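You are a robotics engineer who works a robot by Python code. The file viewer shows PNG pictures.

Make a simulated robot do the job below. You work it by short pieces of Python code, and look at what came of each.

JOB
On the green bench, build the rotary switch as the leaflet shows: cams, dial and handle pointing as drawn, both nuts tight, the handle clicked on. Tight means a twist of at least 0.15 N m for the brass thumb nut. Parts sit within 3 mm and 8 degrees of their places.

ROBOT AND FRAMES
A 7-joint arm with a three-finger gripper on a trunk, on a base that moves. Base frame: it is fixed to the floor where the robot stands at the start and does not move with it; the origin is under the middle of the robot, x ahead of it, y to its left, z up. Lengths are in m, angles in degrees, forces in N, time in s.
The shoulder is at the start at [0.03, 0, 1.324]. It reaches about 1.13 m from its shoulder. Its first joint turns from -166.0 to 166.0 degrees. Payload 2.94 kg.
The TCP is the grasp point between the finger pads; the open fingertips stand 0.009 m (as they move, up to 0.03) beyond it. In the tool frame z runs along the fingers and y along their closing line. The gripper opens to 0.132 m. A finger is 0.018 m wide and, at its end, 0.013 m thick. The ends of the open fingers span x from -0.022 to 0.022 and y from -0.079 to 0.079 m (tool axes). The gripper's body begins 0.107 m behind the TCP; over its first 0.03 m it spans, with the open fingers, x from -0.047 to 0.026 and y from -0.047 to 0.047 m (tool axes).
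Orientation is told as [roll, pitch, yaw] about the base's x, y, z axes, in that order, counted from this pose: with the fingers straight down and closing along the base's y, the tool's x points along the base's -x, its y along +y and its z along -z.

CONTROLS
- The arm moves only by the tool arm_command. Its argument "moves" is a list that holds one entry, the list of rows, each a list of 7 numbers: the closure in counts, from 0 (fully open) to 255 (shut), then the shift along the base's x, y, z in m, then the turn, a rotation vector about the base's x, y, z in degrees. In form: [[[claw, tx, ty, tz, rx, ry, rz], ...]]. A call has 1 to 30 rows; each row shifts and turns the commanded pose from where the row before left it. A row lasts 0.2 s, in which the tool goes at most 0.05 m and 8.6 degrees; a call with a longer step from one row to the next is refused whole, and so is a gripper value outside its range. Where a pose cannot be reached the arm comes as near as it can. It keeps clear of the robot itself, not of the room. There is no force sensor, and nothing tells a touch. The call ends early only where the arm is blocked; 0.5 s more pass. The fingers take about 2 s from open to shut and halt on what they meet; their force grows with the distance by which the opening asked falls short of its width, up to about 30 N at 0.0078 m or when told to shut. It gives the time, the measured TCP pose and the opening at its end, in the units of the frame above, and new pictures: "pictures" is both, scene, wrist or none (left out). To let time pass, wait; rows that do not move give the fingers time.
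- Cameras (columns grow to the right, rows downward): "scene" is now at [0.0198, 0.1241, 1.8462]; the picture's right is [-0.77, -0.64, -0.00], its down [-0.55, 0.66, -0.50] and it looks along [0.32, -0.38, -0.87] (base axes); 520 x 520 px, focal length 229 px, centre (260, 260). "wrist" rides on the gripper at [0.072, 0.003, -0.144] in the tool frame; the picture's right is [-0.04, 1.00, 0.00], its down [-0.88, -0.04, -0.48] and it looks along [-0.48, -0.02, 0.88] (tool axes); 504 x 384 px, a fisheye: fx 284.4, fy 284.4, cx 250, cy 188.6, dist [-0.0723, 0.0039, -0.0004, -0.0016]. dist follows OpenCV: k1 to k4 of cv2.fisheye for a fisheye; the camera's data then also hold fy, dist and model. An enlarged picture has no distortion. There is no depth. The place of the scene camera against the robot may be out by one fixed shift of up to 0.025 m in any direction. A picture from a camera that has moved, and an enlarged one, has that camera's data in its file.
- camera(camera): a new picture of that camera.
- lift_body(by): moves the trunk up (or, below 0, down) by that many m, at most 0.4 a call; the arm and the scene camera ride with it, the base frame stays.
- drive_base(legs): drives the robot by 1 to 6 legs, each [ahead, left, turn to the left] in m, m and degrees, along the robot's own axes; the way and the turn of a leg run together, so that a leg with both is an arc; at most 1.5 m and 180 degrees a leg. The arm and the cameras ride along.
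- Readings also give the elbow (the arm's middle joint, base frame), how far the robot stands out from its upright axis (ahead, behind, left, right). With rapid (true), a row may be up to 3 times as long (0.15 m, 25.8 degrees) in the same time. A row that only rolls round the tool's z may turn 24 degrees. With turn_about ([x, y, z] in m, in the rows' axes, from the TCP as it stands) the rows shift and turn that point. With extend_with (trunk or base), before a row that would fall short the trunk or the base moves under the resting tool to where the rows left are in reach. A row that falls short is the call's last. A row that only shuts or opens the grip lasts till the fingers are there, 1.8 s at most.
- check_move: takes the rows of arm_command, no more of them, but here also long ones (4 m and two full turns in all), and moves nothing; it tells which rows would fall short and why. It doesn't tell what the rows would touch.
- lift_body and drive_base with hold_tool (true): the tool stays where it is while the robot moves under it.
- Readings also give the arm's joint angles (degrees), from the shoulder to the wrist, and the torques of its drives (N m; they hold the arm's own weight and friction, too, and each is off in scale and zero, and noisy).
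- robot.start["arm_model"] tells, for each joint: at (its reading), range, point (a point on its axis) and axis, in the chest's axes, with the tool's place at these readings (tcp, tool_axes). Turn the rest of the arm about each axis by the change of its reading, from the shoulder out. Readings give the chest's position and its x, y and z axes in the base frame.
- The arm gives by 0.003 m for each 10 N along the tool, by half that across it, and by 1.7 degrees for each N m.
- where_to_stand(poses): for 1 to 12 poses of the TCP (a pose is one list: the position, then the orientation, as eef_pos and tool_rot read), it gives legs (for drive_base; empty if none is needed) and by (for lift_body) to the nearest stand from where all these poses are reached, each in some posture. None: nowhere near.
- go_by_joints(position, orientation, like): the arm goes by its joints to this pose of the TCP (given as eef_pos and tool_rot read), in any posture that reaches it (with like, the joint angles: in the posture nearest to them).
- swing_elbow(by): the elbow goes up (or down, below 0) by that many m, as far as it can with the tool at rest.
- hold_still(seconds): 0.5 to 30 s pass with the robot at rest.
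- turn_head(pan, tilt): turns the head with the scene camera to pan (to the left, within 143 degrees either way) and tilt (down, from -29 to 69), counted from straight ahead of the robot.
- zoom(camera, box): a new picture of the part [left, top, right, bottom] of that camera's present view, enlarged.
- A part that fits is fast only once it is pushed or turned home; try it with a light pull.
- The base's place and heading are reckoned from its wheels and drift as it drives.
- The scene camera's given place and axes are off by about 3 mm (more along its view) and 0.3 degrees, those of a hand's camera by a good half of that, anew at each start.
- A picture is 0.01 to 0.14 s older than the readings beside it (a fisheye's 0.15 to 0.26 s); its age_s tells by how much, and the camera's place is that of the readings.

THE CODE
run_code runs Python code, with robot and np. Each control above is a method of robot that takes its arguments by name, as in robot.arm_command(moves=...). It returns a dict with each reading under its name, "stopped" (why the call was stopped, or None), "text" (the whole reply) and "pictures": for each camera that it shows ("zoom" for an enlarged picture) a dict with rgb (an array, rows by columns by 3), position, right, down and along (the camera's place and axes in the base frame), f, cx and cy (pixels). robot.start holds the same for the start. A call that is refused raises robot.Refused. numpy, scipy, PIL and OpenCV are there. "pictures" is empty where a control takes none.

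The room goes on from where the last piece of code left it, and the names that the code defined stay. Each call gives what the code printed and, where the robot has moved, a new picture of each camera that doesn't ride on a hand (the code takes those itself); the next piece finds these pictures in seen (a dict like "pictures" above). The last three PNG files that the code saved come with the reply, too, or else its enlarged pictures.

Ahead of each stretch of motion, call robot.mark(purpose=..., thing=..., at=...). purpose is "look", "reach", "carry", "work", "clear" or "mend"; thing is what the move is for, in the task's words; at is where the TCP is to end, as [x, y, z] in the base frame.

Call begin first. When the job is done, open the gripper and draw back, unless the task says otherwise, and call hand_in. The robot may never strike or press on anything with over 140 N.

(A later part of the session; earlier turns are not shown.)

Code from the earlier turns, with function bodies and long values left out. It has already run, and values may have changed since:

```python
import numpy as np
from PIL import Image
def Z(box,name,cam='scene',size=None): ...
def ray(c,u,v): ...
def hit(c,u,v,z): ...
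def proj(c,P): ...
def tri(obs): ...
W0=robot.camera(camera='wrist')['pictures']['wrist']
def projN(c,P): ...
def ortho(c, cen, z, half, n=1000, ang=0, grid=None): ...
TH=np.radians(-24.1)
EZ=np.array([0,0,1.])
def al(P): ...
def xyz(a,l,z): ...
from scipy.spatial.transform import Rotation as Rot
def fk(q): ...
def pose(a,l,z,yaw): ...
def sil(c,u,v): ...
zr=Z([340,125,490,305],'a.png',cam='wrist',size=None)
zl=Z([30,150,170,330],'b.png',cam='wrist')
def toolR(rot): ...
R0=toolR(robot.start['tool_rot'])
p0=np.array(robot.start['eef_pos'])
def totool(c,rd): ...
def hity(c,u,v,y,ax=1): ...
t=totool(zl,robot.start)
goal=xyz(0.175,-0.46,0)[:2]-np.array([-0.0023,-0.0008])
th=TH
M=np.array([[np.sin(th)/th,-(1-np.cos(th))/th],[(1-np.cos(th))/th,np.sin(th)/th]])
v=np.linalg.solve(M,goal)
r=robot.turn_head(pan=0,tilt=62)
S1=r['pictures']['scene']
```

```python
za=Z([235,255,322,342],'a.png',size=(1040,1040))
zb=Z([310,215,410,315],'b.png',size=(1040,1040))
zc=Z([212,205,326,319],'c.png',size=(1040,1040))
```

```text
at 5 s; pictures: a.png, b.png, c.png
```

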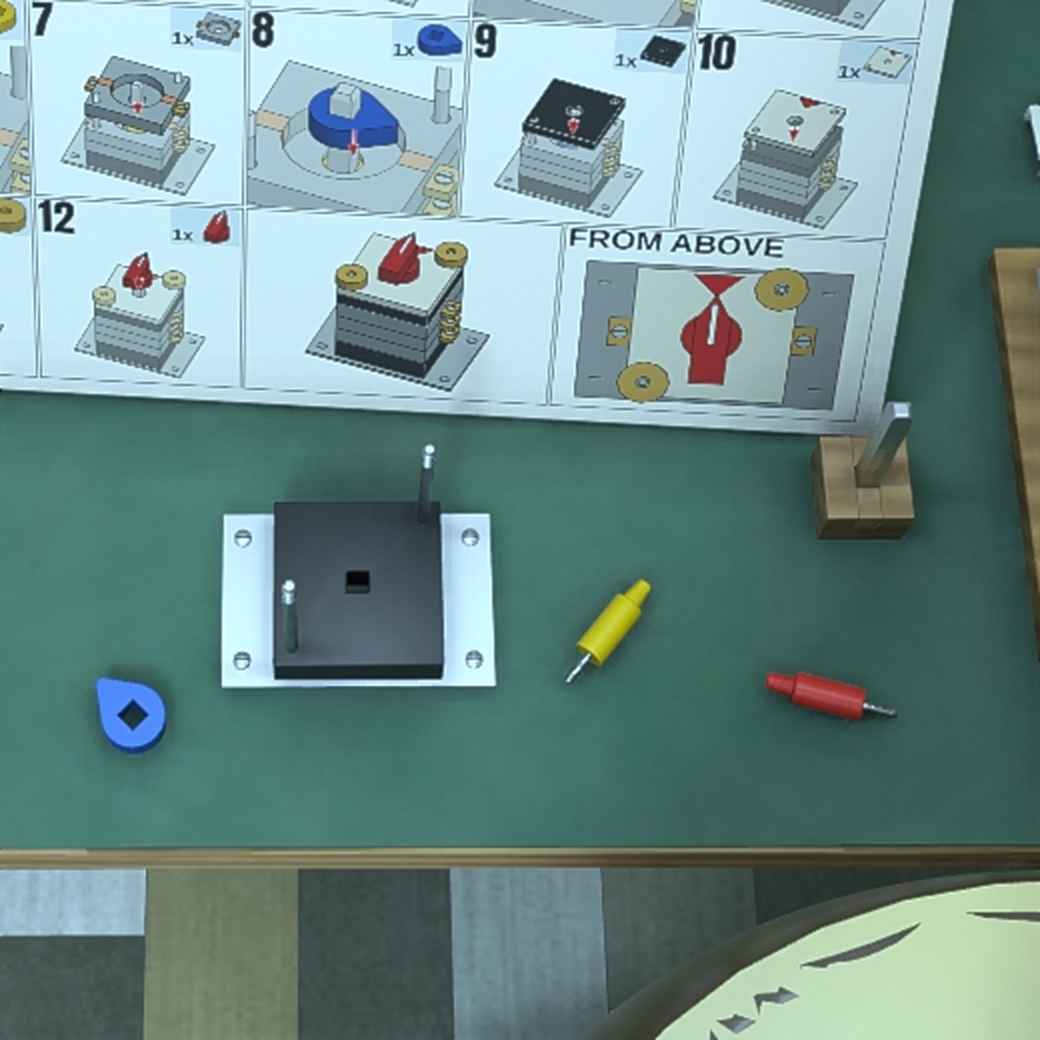

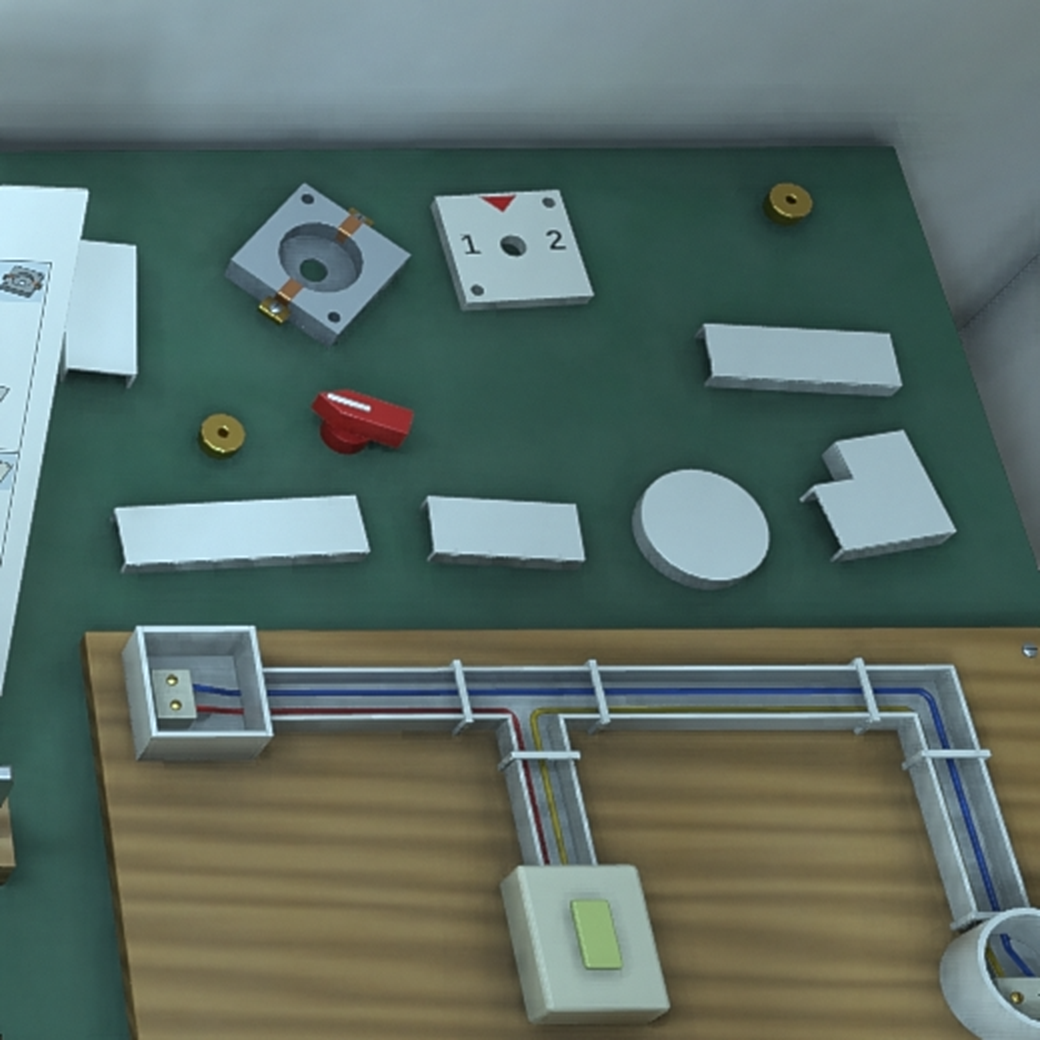

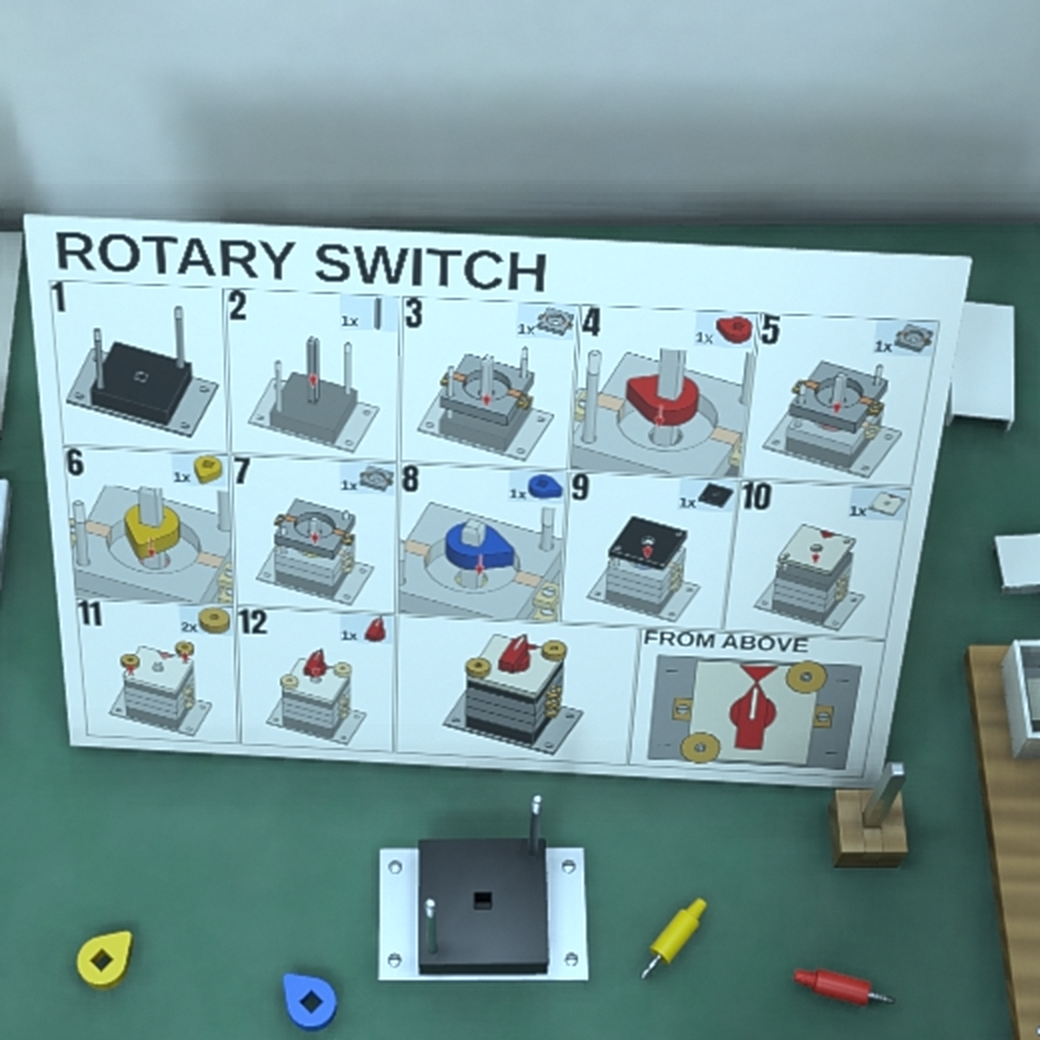

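```python
def zp(z,u,v,s=2): return (z,(u+.5)/s-.5,(v+.5)/s-.5)
for zt in (0.83,):
    A=hit(*zp(za,222,687),zt);B=hit(*zp(za,496,686),zt);print('plate front',A,B,np.linalg.norm(A-B),np.degrees(np.arctan2(*(A-B)[1::-1]))-90)
    A=hit(*zp(za,0,848),zt);B=hit(*zp(za,1039,848),zt);print('edge',np.degrees(np.arctan2(*(A-B)[1::-1]))-90)
    A=hit(S1,102,326,zt);B=hit(S1,427,324,zt);print('bench',A,B,np.linalg.norm(A-B),np.degrees(np.arctan2(*(A-B)[1::-1]))-90)
TH=np.radians(-23.2);EA=np.array([np.cos(TH),np.sin(TH),0]);EL=np.array([-np.sin(TH),np.cos(TH),0])
print('robot',al(np.array([-0.0225,-0.4994,0])))
for n,z,u,v,h in [('hole',za,357,581,.852),('TL',za,274,503,.852),('TR',za,440,503,.852),('BL',za,274,665,.852),('BR',za,443,665,.852),('rod1',za,291,648,.852),('rod2',za,424,519,.852),('blk',za,871,476,.86),('blkTL',za,819,436,.86),('blkBR',za,914,518,.86),('blue',za,132,714,.84),('edge',za,400,848,.83),('wafer',zb,320,254,.844),('dial',zb,513,244,.838),('nutfar',zb,790,199,.838),('nutnear',zb,222,431,.838),('handle',zb,345,435,.835),('backedge',zb,600,148,.83),('corner',zb,895,147,.83),('leafBL',zc,70,745,.83),('leafBR',zc,880,786,.83)]:
    print(n,al(hit(*zp(z,u,v),h)).round(4))
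def vert(z,u,v,P):
    d=ray(*zp(z,u,v));o=z['position'];t=((P-o)[:2]@d[:2])/(d[:2]@d[:2]);return al(o+t*d).round(4)
print('spindle top',vert(za,900,411,hit(*zp(za,871,476),.86)))
print('rod1 top',vert(za,288,586,hit(*zp(za,291,648),.852)),'rod2 top',vert(za,429,450,hit(*zp(za,424,519),.852)))
print('block bottom',vert(za,904,538,hit(*zp(za,914,518),.86)),'base bottom',vert(za,441,678,hit(*zp(za,443,665),.852)))
rd=robot.camera(camera='wrist');W1=rd['pictures']['wrist'];Image.fromarray(W1['rgb']).resize((1008,768),Image.LANCZOS).save('a.png');print(rd['text'])
```

```text
plate front [ 0.35748199 -0.42459107  0.83      ] [ 0.31731251 -0.51872624  0.83      ] 0.10234753298994047 -23.10897194119697
edge -23.311086805933854
bench [0.56342641 0.20377848 0.83      ] [ 0.01160645 -1.09845901  0.83      ] 1.4143294258783763 -22.964683621260136
robot [ 0.17605404 -0.46787988  0.        ]
hole [ 0.5296 -0.2999  0.852 ]
TL [ 0.56   -0.2689  0.852 ]
TR [ 0.5598 -0.3316  0.852 ]
BL [ 0.498  -0.2691  0.852 ]
BR [ 0.4979 -0.3311  0.852 ]
rod1 [ 0.5043 -0.2753  0.852 ]
rod2 [ 0.5536 -0.3254  0.852 ]
blk [ 0.5673 -0.4934  0.86  ]
blkTL [ 0.5832 -0.4753  0.86  ]
blkBR [ 0.5509 -0.5078  0.86  ]
blue [ 0.4832 -0.2167  0.84  ]
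edge [ 0.4366 -0.3148  0.83  ]
wafer [ 0.8733 -0.6971  0.844 ]
dial [ 0.8829 -0.7974  0.838 ]
nutfar [ 0.9096 -0.9433  0.838 ]
nutnear [ 0.7761 -0.6356  0.838 ]
handle [ 0.7753 -0.6956  0.835 ]
backedge [ 0.9472 -0.8586  0.83  ]
corner [ 0.9473 -1.0113  0.83  ]
leafBL [ 0.6192 -0.088   0.83  ]
leafBR [ 0.5958 -0.5045  0.83  ]
spindle top [ 0.5683 -0.4918  0.926 ]
rod1 top [ 0.5043 -0.2747  0.9281] rod2 top [ 0.5537 -0.3243  0.9272]
block bottom [ 0.5505 -0.5084  0.8375] base bottom [ 0.4979 -0.3311  0.8344]
taken
at 5 s; pictures: a.png
```

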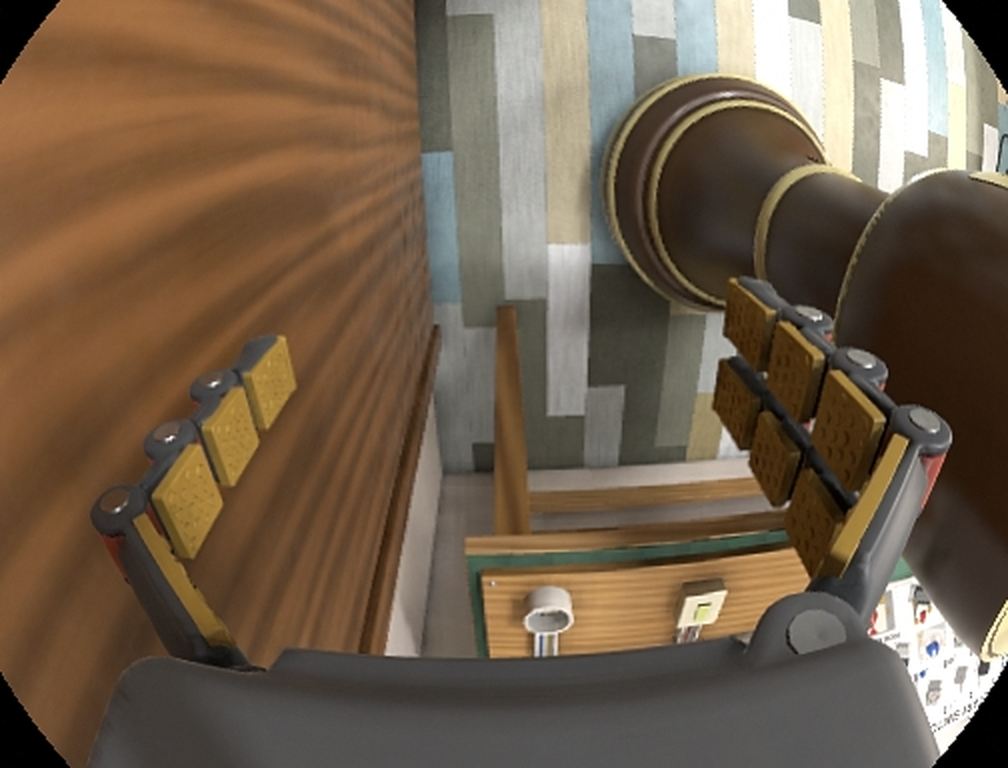

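```python
from scipy.interpolate import PchipInterpolator
RB=np.array([EA,EL,EZ]).T   # bench axes in base frame
def RW(yaw=0,pitch=0,roll=0):
    # tool rotation: yaw about vertical from bench normal; pitch>0: fingers point toward tool -x (away from the camera side)
    return RB@Rot.from_euler('ZYX',[yaw,-pitch,roll],degrees=True).as_matrix()@np.diag([-1.,1,-1])
def ypr(R):
    e=Rot.from_matrix(RB.T@R@np.diag([-1.,1,-1])).as_euler('ZYX',degrees=True);return np.array([e[0],-e[1],e[2]])
class St: pass
st=St();st.p=np.array(r['eef_pos']);st.R=toolR(r['tool_rot']);st.claw=0;st.rd=r;LOG=[]
def plan(wps,v=0.04,w=7.5,ease=True):
    # wps: list of (a,l,z,yaw,pitch,roll,claw) in bench frame
    q0=np.r_[al(st.p),ypr(st.R),st.claw]
    W=[np.array(x,float) for x in wps]
    q0[3]+=360*np.round((getattr(st,'yaw',q0[3])-q0[3])/360)
    Q=np.array([q0]+W)
    d=[max(np.linalg.norm(Q[i+1,:3]-Q[i,:3])/v,np.linalg.norm(Q[i+1,3:6]-Q[i,3:6])/w,1e-3) for i in range(len(Q)-1)]
    s=np.r_[0,np.cumsum(d)];f=PchipInterpolator(s,Q)
    ss=np.linspace(0,s[-1],2000);F=f(ss)
    c=np.r_[0,np.cumsum(np.maximum(np.linalg.norm(np.diff(F[:,:3],axis=0),axis=1)/v,np.linalg.norm(np.diff(F[:,3:6],axis=0),axis=1)/w)+1e-9)]
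    n=max(1,int(np.ceil(c[-1]+(1.0 if ease and c[-1]>1.5 else 0)-1e-4)))
    wt=np.ones(n)
    if ease and n>2: wt[0]=.6;wt[-1]=.4
    cs=np.cumsum(wt)/wt.sum()*c[-1]
    F=f(np.interp(cs,c,ss));F[-1]=Q[-1]
    rows=[];p=st.p.copy();R=st.R.copy()
    for q in F:
        p1=RB@q[:3];R1=RW(*q[3:6])
        rows.append([int(round(q[6]))]+[float(x) for x in p1-p]+[float(x) for x in Rot.from_matrix(R1@R.T).as_rotvec(degrees=True)])
        p,R=p1,R1
    return rows,F
def show(r):
    p=al(np.array(r['eef_pos']));print('t',r['clock'],'meas',(p*1000).round(1),ypr(toolR(r['tool_rot'])).round(2),'cmd',(al(st.p)*1000).round(1),ypr(st.R).round(2),'open',r['opening'],'stopped',r['stopped']);print('  q',r['joint angles'],'tq',r['joint torques'],'chest z',r['chest position'][2])
def send(rows,**kw):
    for i in range(0,len(rows),30):
        ch=rows[i:i+30]
        r=robot.arm_command(moves=[ch],**kw)
        for x in ch:
            st.p=st.p+np.array(x[1:4]);st.R=Rot.from_rotvec(x[4:7],degrees=True).as_matrix()@st.R;st.claw=x[0]
        st.rd=r;LOG.append((al(st.p),ypr(st.R),st.claw,{k:v for k,v in r.items() if k!='pictures'}))
        if r['stopped']: print(r['text']);break
    show(r);return r
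def go(wps,check=True,**kw):
    rows,F=plan(wps,**kw)
    if check:
        t=robot.check_move(moves=[rows[:30]])['text']
        if check=='only': print(len(rows),t);return
        st.chk=t
    r=send(rows);st.yaw=F[-1][3];return r
def mark(purpose,thing,a,l,z): robot.mark(purpose=purpose,thing=thing,at=[round(float(x),4) for x in xyz(a,l,z)])
wps=[(0.36,-0.86,1.09,0,0,0,80),(0.52,-0.60,1.06,0,0,0,170),(0.56,-0.493,1.03,0,0,0,178)]
go(wps,check='only')
```

```text
20 every row is in reach
at 5 s; pictures: scene
```

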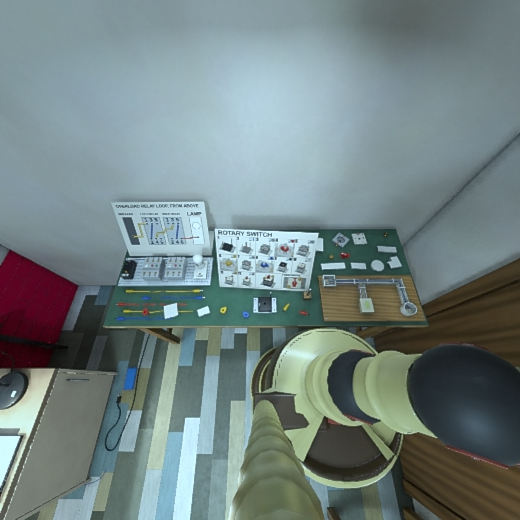

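```python
SC={}
for n,b in dict(red=[102,268,189,355],yb=[190,265,277,352],base=[235,255,322,342],right=[318,215,405,302]).items():
    SC[n]=robot.zoom(camera='scene',box=b)['pictures']['zoom']
V={}
def wcam(): return robot.camera(camera='wrist')['pictures']['wrist']
def wzoom(P,half=42,w=None):
    w=w or wcam();u,v=projN(w,[RB@np.array(P,float)])[0]
    u=min(max(u,half),504-half);v=min(max(v,half),384-half)
    return robot.zoom(camera='wrist',box=[float(u-half),float(v-half),float(u+half),float(v+half)])['pictures']['zoom']
def sv(z,name,s=2):
    im=Image.fromarray(z['rgb'] if isinstance(z,dict) else z);im.resize((int(im.width*s),int(im.height*s)),Image.BICUBIC).save(name)
mark('reach','spindle',0.567,-0.493,0.94)
go([(0.36,-0.86,1.09,0,0,0,80),(0.50,-0.64,1.06,0,0,0,160)])
w=wcam();V['1']=dict(w=w,rd=st.rd,sp=wzoom((0.567,-0.493,0.89),w=w),base=wzoom((0.53,-0.30,0.87),w=w))
go([(0.56,-0.493,1.03,0,0,0,178)])
w=wcam();V['2']=dict(w=w,rd=st.rd,sp=wzoom((0.567,-0.493,0.89),w=w),base=wzoom((0.53,-0.30,0.87),half=55,w=w))
sv(w,'a.png');sv(np.hstack([V['1']['sp']['rgb'],V['2']['sp']['rgb']]),'b.png',1.5);sv(np.hstack([V['1']['base']['rgb'],V['2']['base']['rgb']]),'c.png',1.5)
```

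```text
t 9.5 meas [ 499.  -638.8 1064.4] [-0.2 -0.2 -0.1] cmd [ 500. -640. 1060.] [-0. -0.  0.] open 0.0489 stopped None
  q [30.8, -6.2, 43.0, 121.2, -0.2, 21.9, -30.4] tq [1.39, -20.47, -11.04, -8.05, 0.31, -0.33, 0.1] chest z 1.3226
t 11.8 meas [ 561.6 -491.3 1033.8] [ 0.2 -0.2 -0.2] cmd [ 560. -493. 1030.] [-0. -0.  0.] open 0.0399 stopped None
  q [4.1, -1.5, 45.1, 117.4, -0.5, 19.0, -3.9] tq [1.28, -22.75, -11.76, -7.54, 0.31, -0.19, 0.13] chest z 1.3237
at 12 s; pictures: scene, a.png, b.png, c.png
```

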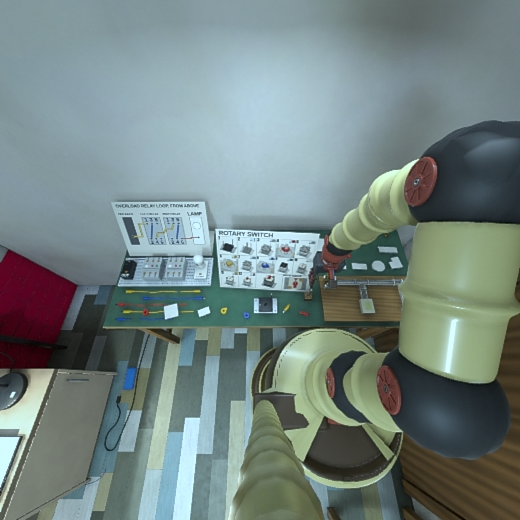

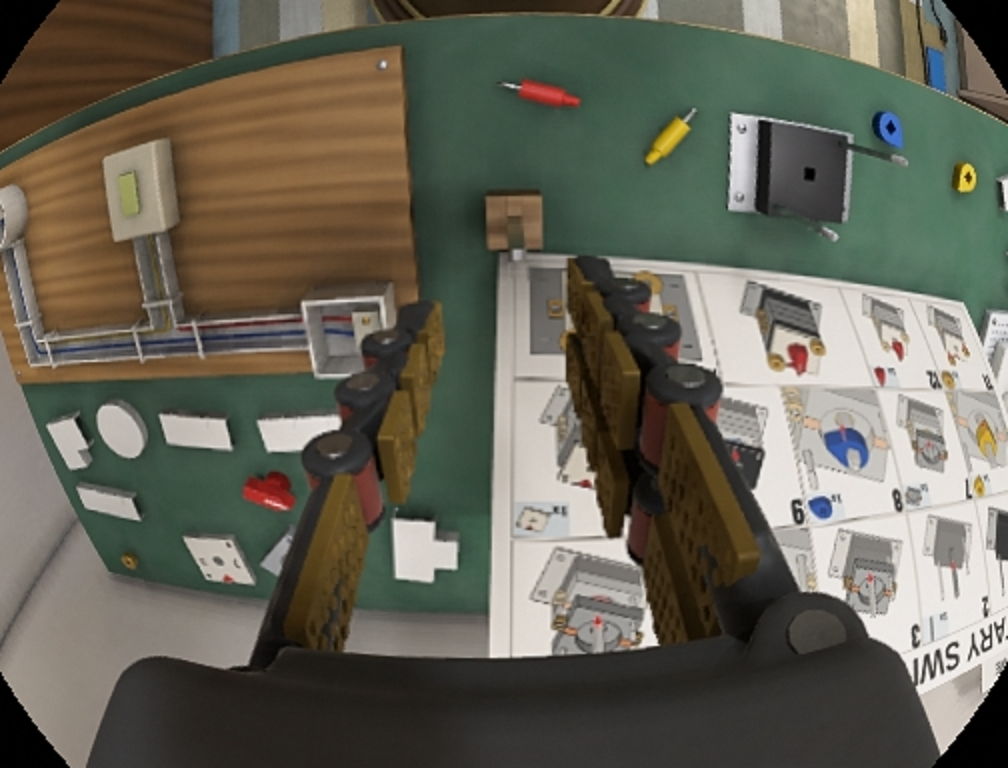

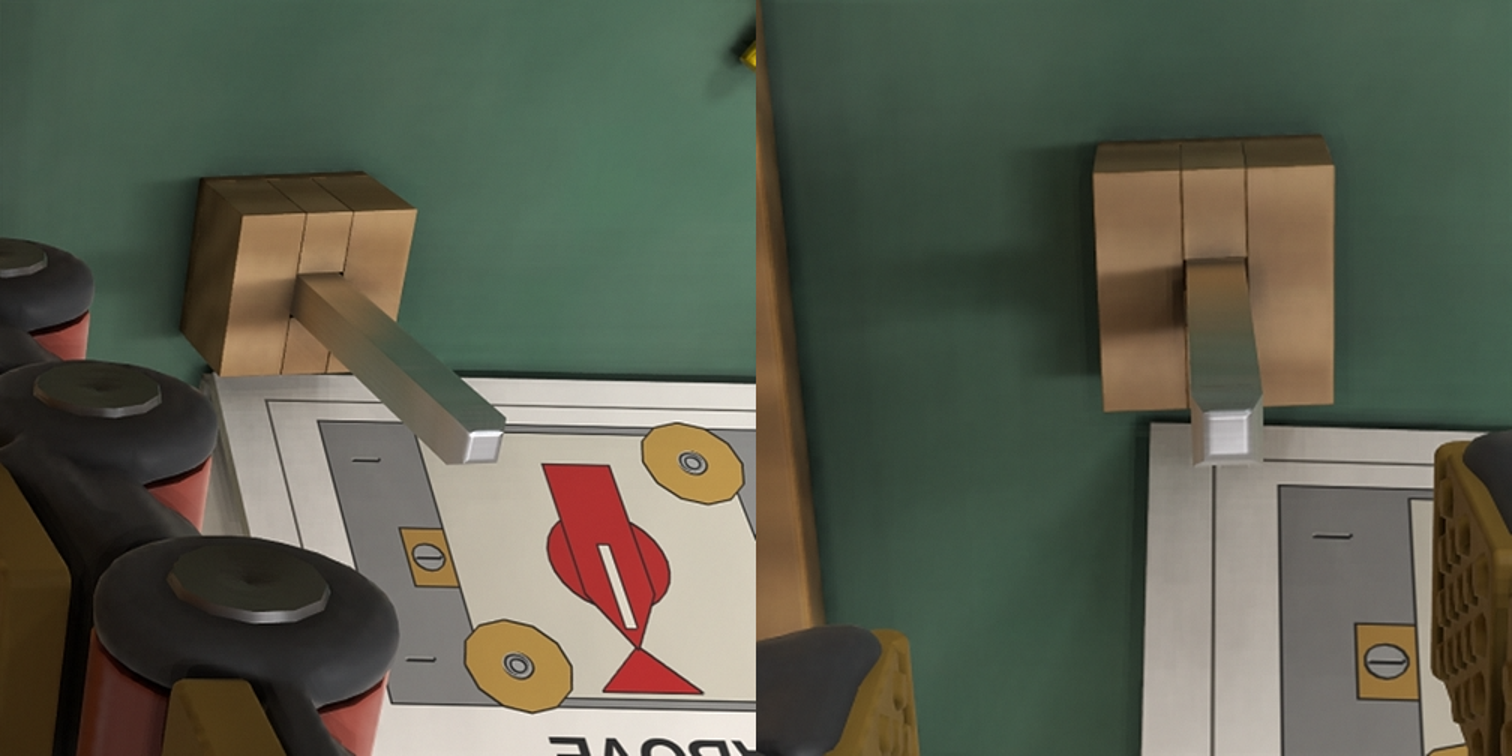

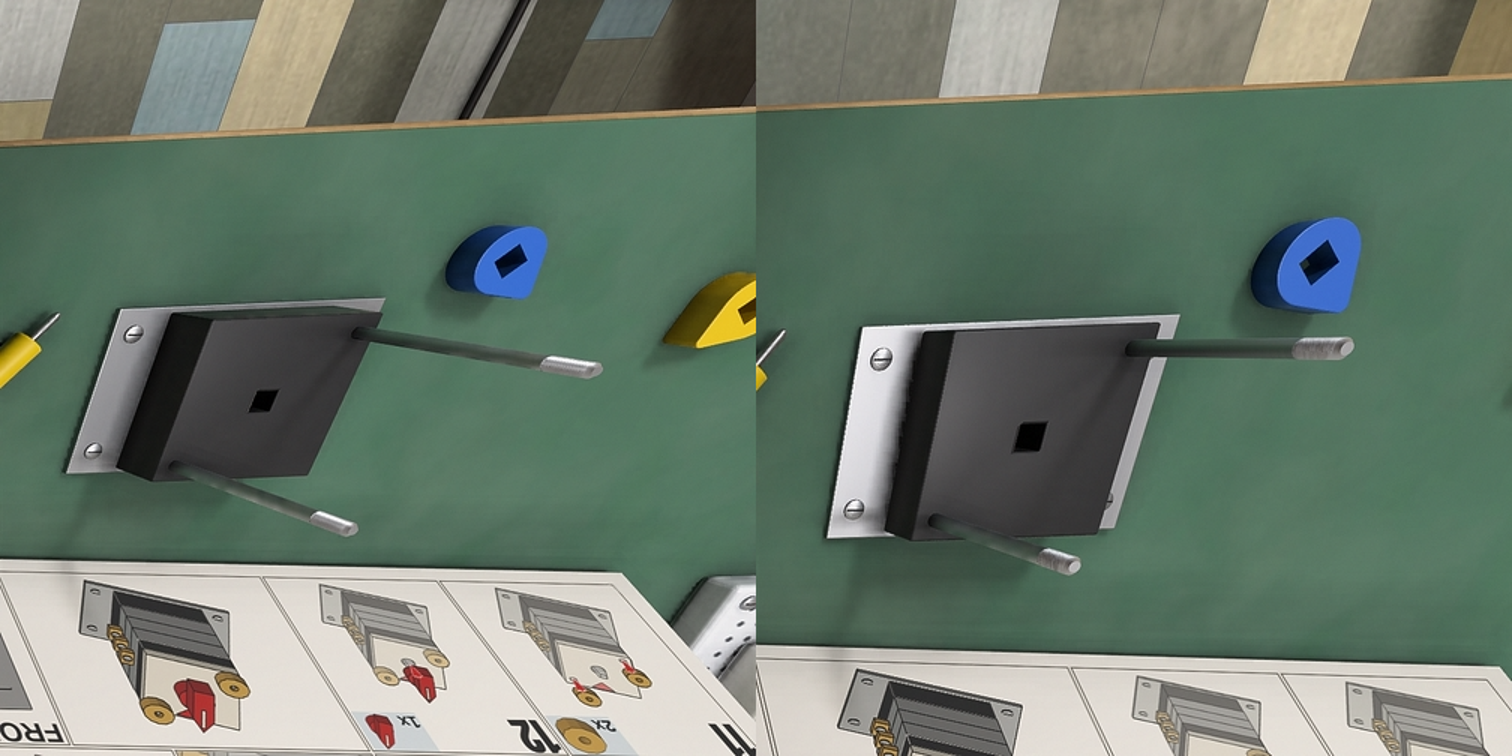

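```python
def two(c1,c2,pts,s=1.5):
    out={}
    for n,(u1,v1,u2,v2) in pts.items():
        P,e=tri([zp(c1,u1,v1,s),zp(c2,u2-504*s,v2,s)]);out[n]=al(P);print(n,(al(P)*1000).round(1),e)
    return out
two(V['1']['sp'],V['2']['sp'],dict(top=(484,445,1228,435),b1=(242,216,1093,174),b2=(417,209,1335,165),b3=(220,376,1104,410),bot1=(201,178,1098,143),bot2=(363,172,1322,135),h1=(300,275,1184,260),h2=(345,271,1248,257)))
two(V['1']['base'],V['2']['base'],dict(hole=(263.5,401,1030.5,437),p1=(119,309,861,327),p2=(385,298,1179,314),p3=(66,473,827,538),t1=(214,320,955,332),t2=(153,481,914,540),t3=(307,475,1097,533),rod1=(596,371,1346,347),rod2=(352,529,1073,566),blue=(511,261,1319,262)))
for k in '12':
    t=totool(V[k]['w'],V[k]['rd']);print(t['position'],t['right'],t['along'])
w=V['2']['w']
f=robot.zoom(camera='wrist',box=[185,110,325,250])['pictures']['zoom'];V['2']['f']=f;sv(f,'a.png')
```

```text
top [ 562.5 -481.9  922.2] [0.0004, 0.0004]
b1 [ 546.6 -498.2  849.4] [0.0002, 0.0002]
b2 [ 546.7 -465.3  849.4] [0.0002, 0.0002]
b3 [ 578.9 -498.3  850. ] [0.0001, 0.0001]
bot1 [ 546.6 -498.1  824.7] [0.0002, 0.0002]
bot2 [ 546.9 -465.6  824.1] [0.0001, 0.0001]
h1 [ 558.2 -486.2  851.3] [0.0002, 0.0002]
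h2 [ 558.2 -477.3  850.3] [0.0003, 0.0003]
hole [ 523.8 -286.3  848.4] [0.0002, 0.0002]
p1 [ 489.8 -338.2  826. ] [0.0002, 0.0002]
p2 [ 490.2 -235.2  827.6] [0.0002, 0.0002]
p3 [ 557.5 -338.1  826.6] [0.0002, 0.0002]
t1 [ 492.2 -317.5  847.6] [0.0004, 0.0004]
t2 [ 555.5 -316.6  846.9] [0.0001, 0.0001]
t3 [ 555.4 -255.2  848.1] [0.0001, 0.0001]
rod1 [ 498.7 -261.9  924.6] [0.0002, 0.0002]
rod2 [ 548.3 -311.9  924.2] [0.0005, 0.0005]
blue [ 477.5 -202.   835.5] [0.0002, 0.0002]
[ 0.07267154  0.00360412 -0.14445372] [-0.04289038  0.99899578  0.00140673] [-0.47740604 -0.0216954   0.8783781 ]
[ 0.07232814  0.0046393  -0.14536549] [-4.30790735e-02  9.99053867e-01  4.62304055e-04] [-0.47395226 -0.02084213  0.88032908]
at 12 s; pictures: a.png
```

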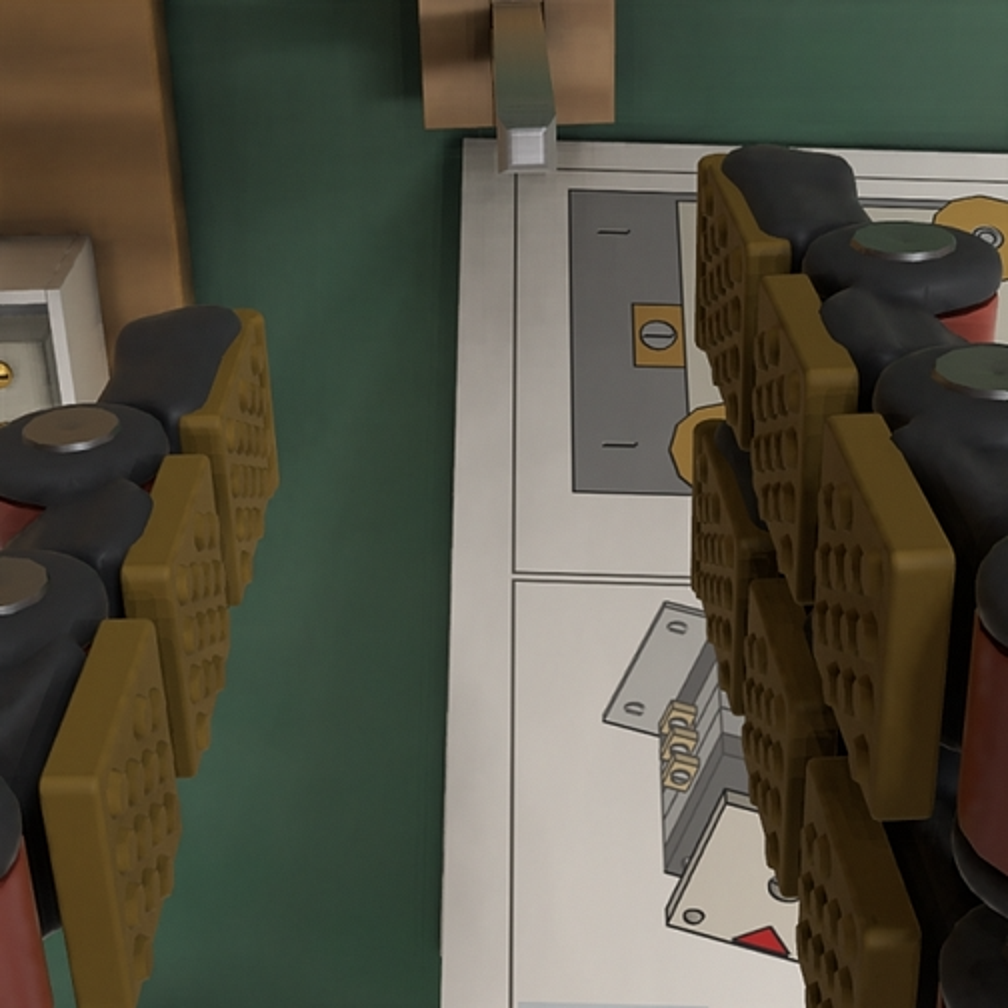

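```python
CT=np.array([0.0728,0.0041,-0.1445])
Ts=[totool(V[k]['w'],V[k]['rd']) for k in '12']+[totool(W0,robot.start),totool(W1,r)]
for t in Ts: print(t['position'].round(4),t['along'].round(4),t['down'].round(4))
CT=np.mean([t['position'] for t in Ts],0)
def camR(c):
    U,_,Vt=np.linalg.svd(np.array([c['right'],c['down'],c['along']]).T);return U@Vt
CR=Rot.from_matrix([camR(t) for t in Ts]).mean().as_matrix();print(CT,CR)
def toolpose(w):
    R=camR(w)@CR.T;return w['position']-R@CT,R
def tcam(c,w):
    p,R=toolpose(w);d=dict(c);d['position']=R.T@(c['position']-p)
    for k in('right','down','along'): d[k]=R.T@c[k]
    return d
for k in '12':
    p,R=toolpose(V[k]['w']);print((al(p)*1000).round(1),ypr(R).round(2))
t=tcam(f,w)
for n,u,v,y in [('S near',262,313,-.02),('S far',279,488,-.02),('A near',698,158,.02),('A far',697,342,.02),('B near',696,424,.02),('B far',692,592,.02),('S base near',222,420,-.02),('S base far',243,600,-.02),('A base near',752,250,.02),('A base far',745,447,.02)]:
    print(n,(hity(*zp(t,u,v),y)*1000).round(1))
```

```text
[ 0.0727  0.0036 -0.1445] [-0.4774 -0.0217  0.8784] [-0.8776 -0.037  -0.4779]
[ 0.0723  0.0046 -0.1454] [-0.474  -0.0208  0.8803] [-0.8795 -0.0376 -0.4744]
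[ 0.0733  0.0041 -0.1438] [-0.4762 -0.0204  0.8792] [-0.8782 -0.0382 -0.4766]
[ 0.0722  0.003  -0.1458] [-0.4743 -0.0186  0.8801] [-0.8793 -0.0377 -0.4747]
[ 0.07261317  0.00383394 -0.14485836] [[-4.28349393e-02 -8.78682930e-01 -4.75480259e-01]
 [ 9.99082162e-01 -3.76593992e-02 -2.04108423e-02]
 [ 2.83578861e-05 -4.75918142e-01  8.79489580e-01]]
[ 499.3 -639.2 1064.2] [-0.2  -0.07 -0.18]
[ 561.6 -490.6 1034.2] [ 0.19 -0.3  -0.22]
S near [  2.8 -20.   41. ]
S far [-17.  -20.   40.7]
A near [28.6 20.   2.4]
A far [13.8 20.   1.1]
B near [ 6.6 20.   1. ]
B far [-9.9 20.   2.1]
S base near [  5.9 -20.    7.1]
S base far [-12.1 -20.    7.6]
A base near [ 32.   20.  -29.1]
A base far [ 18.1  20.  -28.5]
at 12 s; pictures: none, as the robot has not moved
```

```python
DC=np.array([-0.0005,-0.0023,0.0])   # correction of the wrist camera's place, tool frame
def fix(c,w):
    d=dict(c);d['position']=c['position']+toolpose(w)[1]@DC;return d
def cur(w=None):
    w=w or wcam();p,R=toolpose(w);return al(p),ypr(R)
st.p=st.p+RB@np.array([0.0005,0.0015,0.0042])   # first reading's offset from the commanded pose
go([(0.5697,-0.4842,0.97,0,0,0,190),(0.5697,-0.4842,0.917,0,0,0,196)])
w=wcam();p,e=cur(w);print((p*1000).round(1),e.round(2))
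f=robot.zoom(camera='wrist',box=[190,100,310,220])['pictures']['zoom']
V['3']=dict(w=w,rd=st.rd,f=f,base=wzoom((0.53,-0.30,0.87),half=55,w=w))
sv(w,'a.png');sv(f,'b.png');sv(V['3']['base'],'c.png')
```

```text
t 13.2 meas [ 569.4 -485.1  916.9] [ 0.1 -0.3 -0.3] cmd [ 569.7 -484.2  917. ] [ 0. -0.  0.] open 0.0305 stopped None
  q [3.0, 13.2, 53.5, 107.1, -2.5, 6.3, -0.7] tq [1.52, -29.06, -11.17, -3.91, 0.39, -0.36, 0.06] chest z 1.3237
[ 570.  -486.6  915.2] [ 0.19 -0.24 -0.34]
at 13 s; pictures: scene, a.png, b.png, c.png
```

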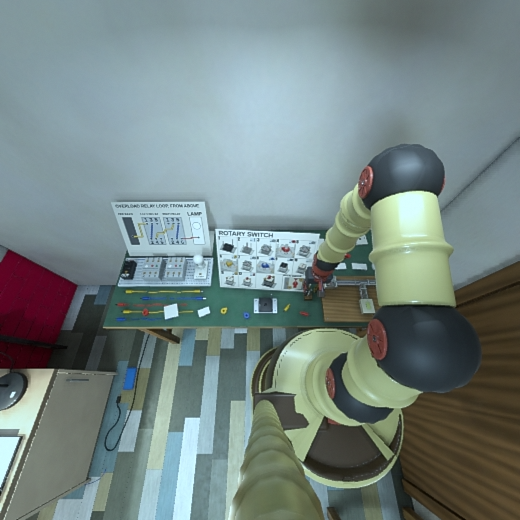

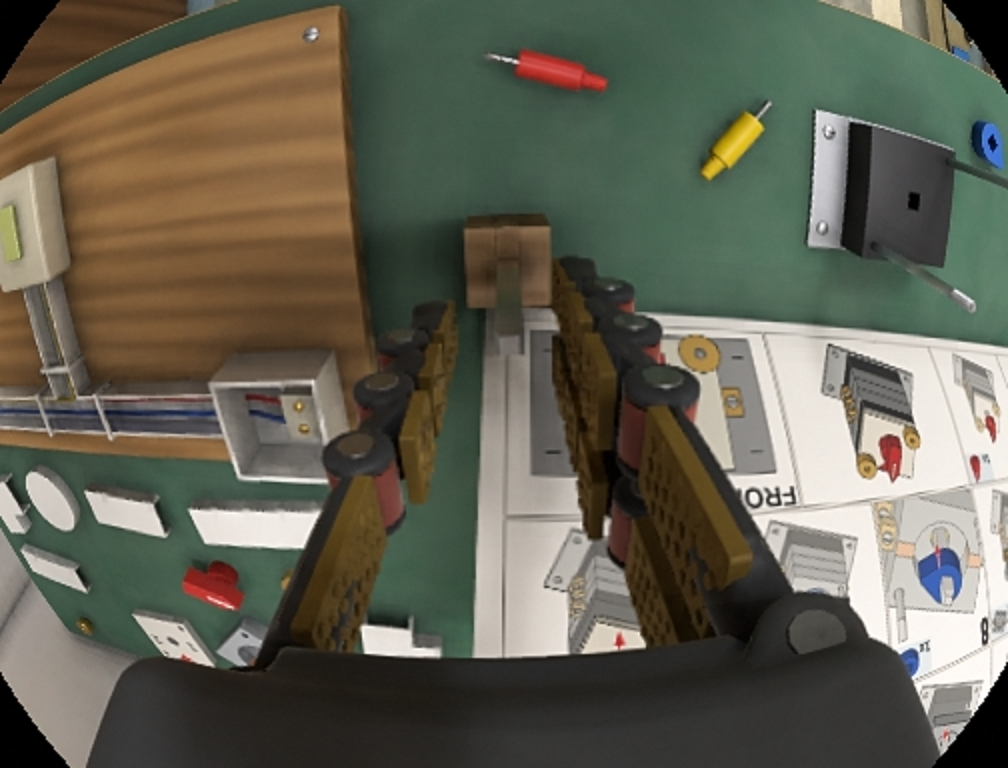

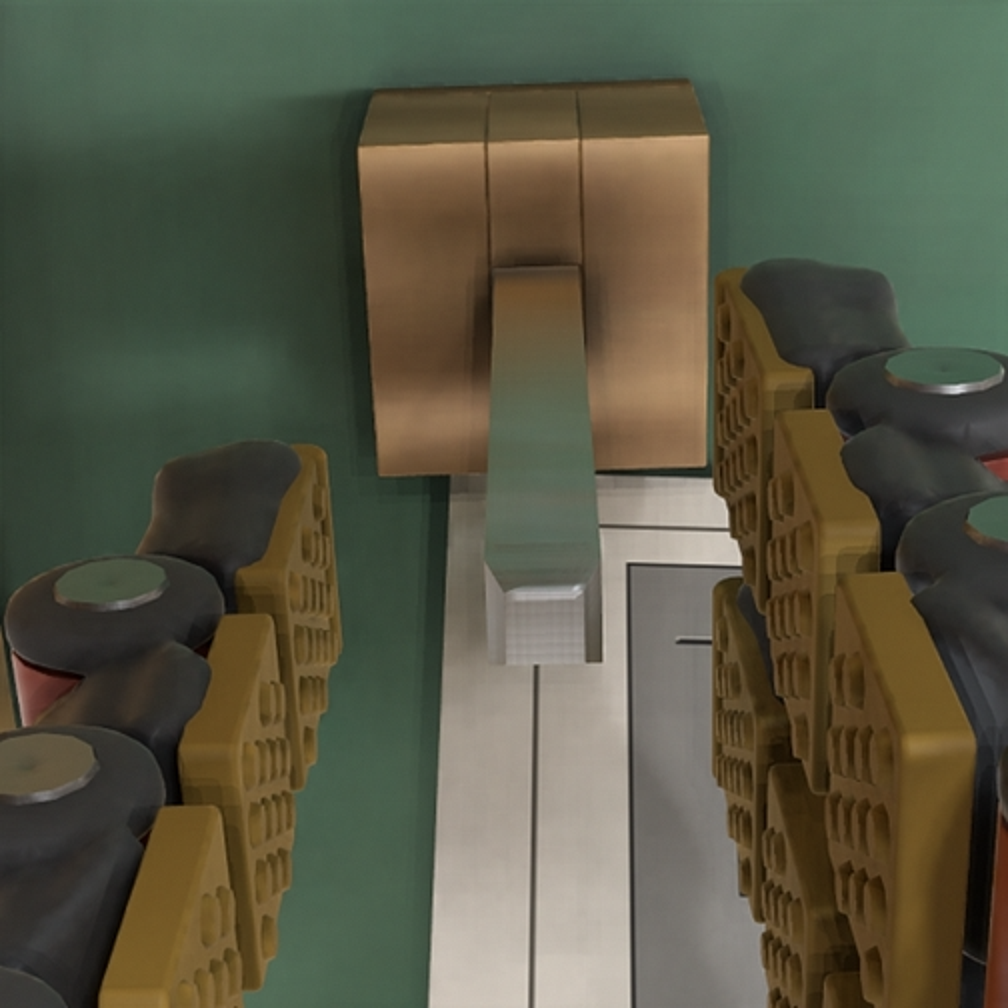

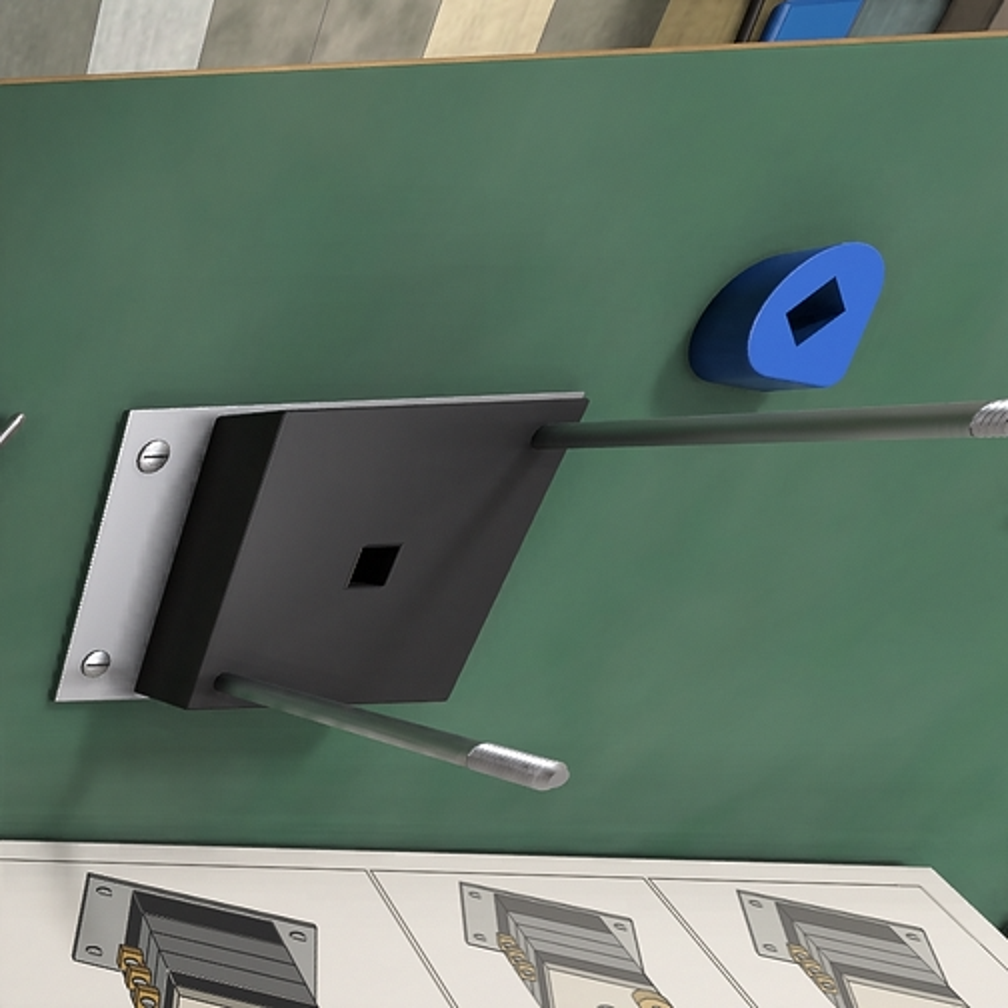

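```python
OBS={}  # name -> list of (view key, zoom key, u, v) in raw zoom pixels
def addobs(n,k,zk,u,v,s):
    OBS.setdefault(n,[]).append((k,zk,(u+.5)/s-.5,(v+.5)/s-.5))
for n,(u1,v1,u2,v2) in dict(top=(484,445,1228,435),b1=(242,216,1093,174),b2=(417,209,1335,165),b3=(220,376,1104,410),bot1=(201,178,1098,143),bot2=(363,172,1322,135),h1=(300,275,1184,260),h2=(345,271,1248,257)).items():
    addobs(n,'1','sp',u1,v1,1.5);addobs(n,'2','sp',u2-756,v2,1.5)
for n,(u1,v1,u2,v2) in dict(hole=(263.5,401,1030.5,437),p1=(119,309,861,327),p3=(66,473,827,538),t1=(214,320,955,332),t2=(153,481,914,540),t3=(307,475,1097,533),rod1=(596,371,1346,347),rod2=(352,529,1073,566),blue=(511,261,1319,262)).items():
    addobs(n,'1','base',u1,v1,1.5);addobs(n,'2','base',u2-756,v2,1.5)
for n,(u,v) in dict(top=(545,629),b1=(358,148),b2=(708,135),b3=(379,476),bot1=(373,91),bot2=(689,79),h1=(488,266),h2=(583,263)).items(): addobs(n,'3','f',u,v,2)
for n,(u,v) in dict(hole=(373,567),p1=(129,410),p3=(55,701),t1=(282,411),t2=(187,709),t3=(444,700),rod2=(559,774),blue=(816,311)).items(): addobs(n,'3','base',u,v,2)
def solve(n):
    P,e=tri([(fix(V[k][zk],V[k]['w']),u,v) for k,zk,u,v in OBS[n]]);return al(P),e
for n in OBS: P,e=solve(n);print(n,(P*1000).round(1),e)
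t=tcam(fix(f,w),w)
print('top in tool',hity(*zp(t,545,629),-0.007,2)*1000)
for n,u,v,y in [('S near',328,452,-.01525),('S far',341,650,-.01525),('A near',717,275,.01525),('A far',715,490,.01525),('B near',715,584,.01525),('B far',713,778,.01525)]:
    print(n,(hity(*zp(t,u,v),y)*1000).round(1))
```

```text
top [ 562.7 -484.6  923.1] [0.0005, 0.0005, 0.0004]
b1 [ 547.  -500.8  850.3] [0.0004, 0.0003, 0.0004]
b2 [ 547.1 -468.2  850.6] [0.0004, 0.0005, 0.0006]
b3 [ 579.2 -500.9  851.1] [0.0003, 0.0004, 0.0004]
bot1 [ 547.  -500.8  825.8] [0.0004, 0.0004, 0.0005]
bot2 [ 547.2 -468.4  825.2] [0.0003, 0.0004, 0.0005]
h1 [ 558.3 -489.   852.6] [0.0002, 0.0006, 0.0005]
h2 [ 558.5 -480.1  851.4] [0.0004, 0.0005, 0.0005]
hole [ 524.8 -287.2  845.8] [0.0009, 0.0001, 0.0009]
p1 [ 490.5 -340.3  825. ] [0.0006, 0.0001, 0.0007]
p3 [ 558.2 -340.5  826. ] [0.0006, 0.0003, 0.0008]
t1 [ 492.8 -319.2  845.6] [0.0012, 0.0003, 0.0013]
t2 [ 556.6 -318.3  845. ] [0.0008, 0.0003, 0.0011]
t3 [ 556.9 -255.1  844.6] [0.0009, 0.0002, 0.001]
rod1 [ 499.2 -264.1  924.6] [0.0002, 0.0002]
rod2 [ 549.4 -312.7  922.1] [0.0008, 0.0004, 0.0005]
blue [ 478.2 -201.6  832.3] [0.0008, 0.0002, 0.0007]
top in tool [ 6.68948547  1.50228207 -7.        ]
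S near [  8.3 -15.2  24. ]
S far [ -7.7 -15.2  20.8]
A near [23.  15.2 18.7]
A far [ 5.3 15.3 20.1]
B near [-2.7 15.3 20. ]
B far [-21.4  15.2  21.6]
at 13 s; pictures: none, as the robot has not moved
```

```python
def cmd(): return np.r_[al(st.p),ypr(st.R)]
def rel(da=0,dl=0,dz=0,dyaw=0,dp=0,dr=0,claw=None):
    c=cmd();c[3]+=360*np.round((st.yaw-c[3])/360);return tuple(c+[da,dl,dz,dyaw,dp,dr])+(st.claw if claw is None else claw,)
def grip(c): return send([[int(c),0,0,0,0,0,0]])
rows,F=plan([rel(dl=0.0013,claw=215)]);send(rows+[[255,0,0,0,0,0,0]])
w=wcam();f=robot.zoom(camera='wrist',box=[190,100,310,220])['pictures']['zoom'];V['4']=dict(w=w,rd=st.rd,f=f);print(cur(w));sv(f,'a.png')
```

```text
t 14.3 meas [ 569.3 -483.7  916.6] [ 0.2 -0.3  0.1] cmd [ 569.7 -482.9  917. ] [ 0. -0.  0.] open 0.008 stopped None
  q [3.1, 13.4, 53.0, 107.4, 1.6, 6.3, -4.8] tq [1.21, -29.74, -11.45, -3.74, 0.13, -0.38, 0.13] chest z 1.3228
(array([ 0.56968156, -0.48384727,  0.91613473]), array([ 0.13902857, -0.31598373,  0.13538758]))
at 14 s; pictures: scene, a.png
```

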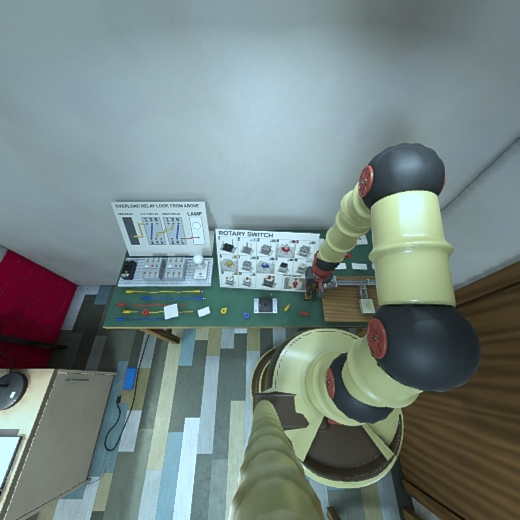

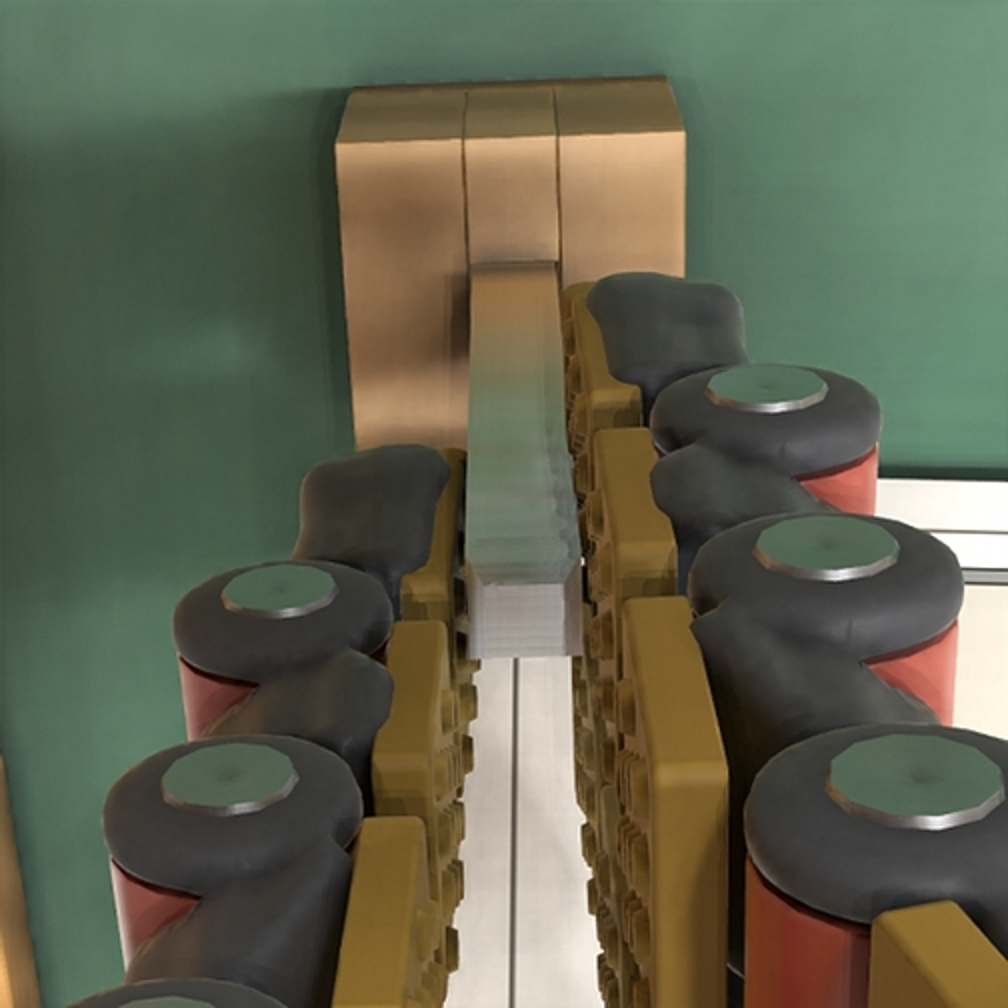

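```python
mark('carry','spindle',0.531,-0.288,0.917)
c=cmd()
go([(c[0],c[1],0.945,0,0,0,255),(c[0],c[1],0.965,0,0,0,255),(0.532,-0.40,0.985,0,0,0,255),(0.5315,-0.288,0.977,0,0,0,255)],v=0.035)
w=wcam();print(cur(w));f=robot.zoom(camera='wrist',box=[190,80,310,200])['pictures']['zoom'];g=wzoom((0.524,-0.288,0.85),half=42,w=w)
V['5']=dict(w=w,rd=st.rd,f=f,g=g);sv(w,'a.png');sv(f,'b.png');sv(g,'c.png')
```

```text
t 16.5 meas [ 532.7 -288.7  975. ] [ 0.2 -0.2  0.1] cmd [ 531.5 -288.   977. ] [ 0. -0.  0.] open 0.008 stopped None
  q [-28.4, 6.8, 48.4, 111.9, 0.4, 12.7, 27.8] tq [2.14, -27.63, -11.42, -5.7, 0.14, -0.37, 0.28] chest z 1.3221
(array([ 0.5325138 , -0.2896122 ,  0.97579663]), array([ 0.04091927, -0.19594178, -0.03640285]))
at 17 s; pictures: scene, a.png, b.png, c.png
```

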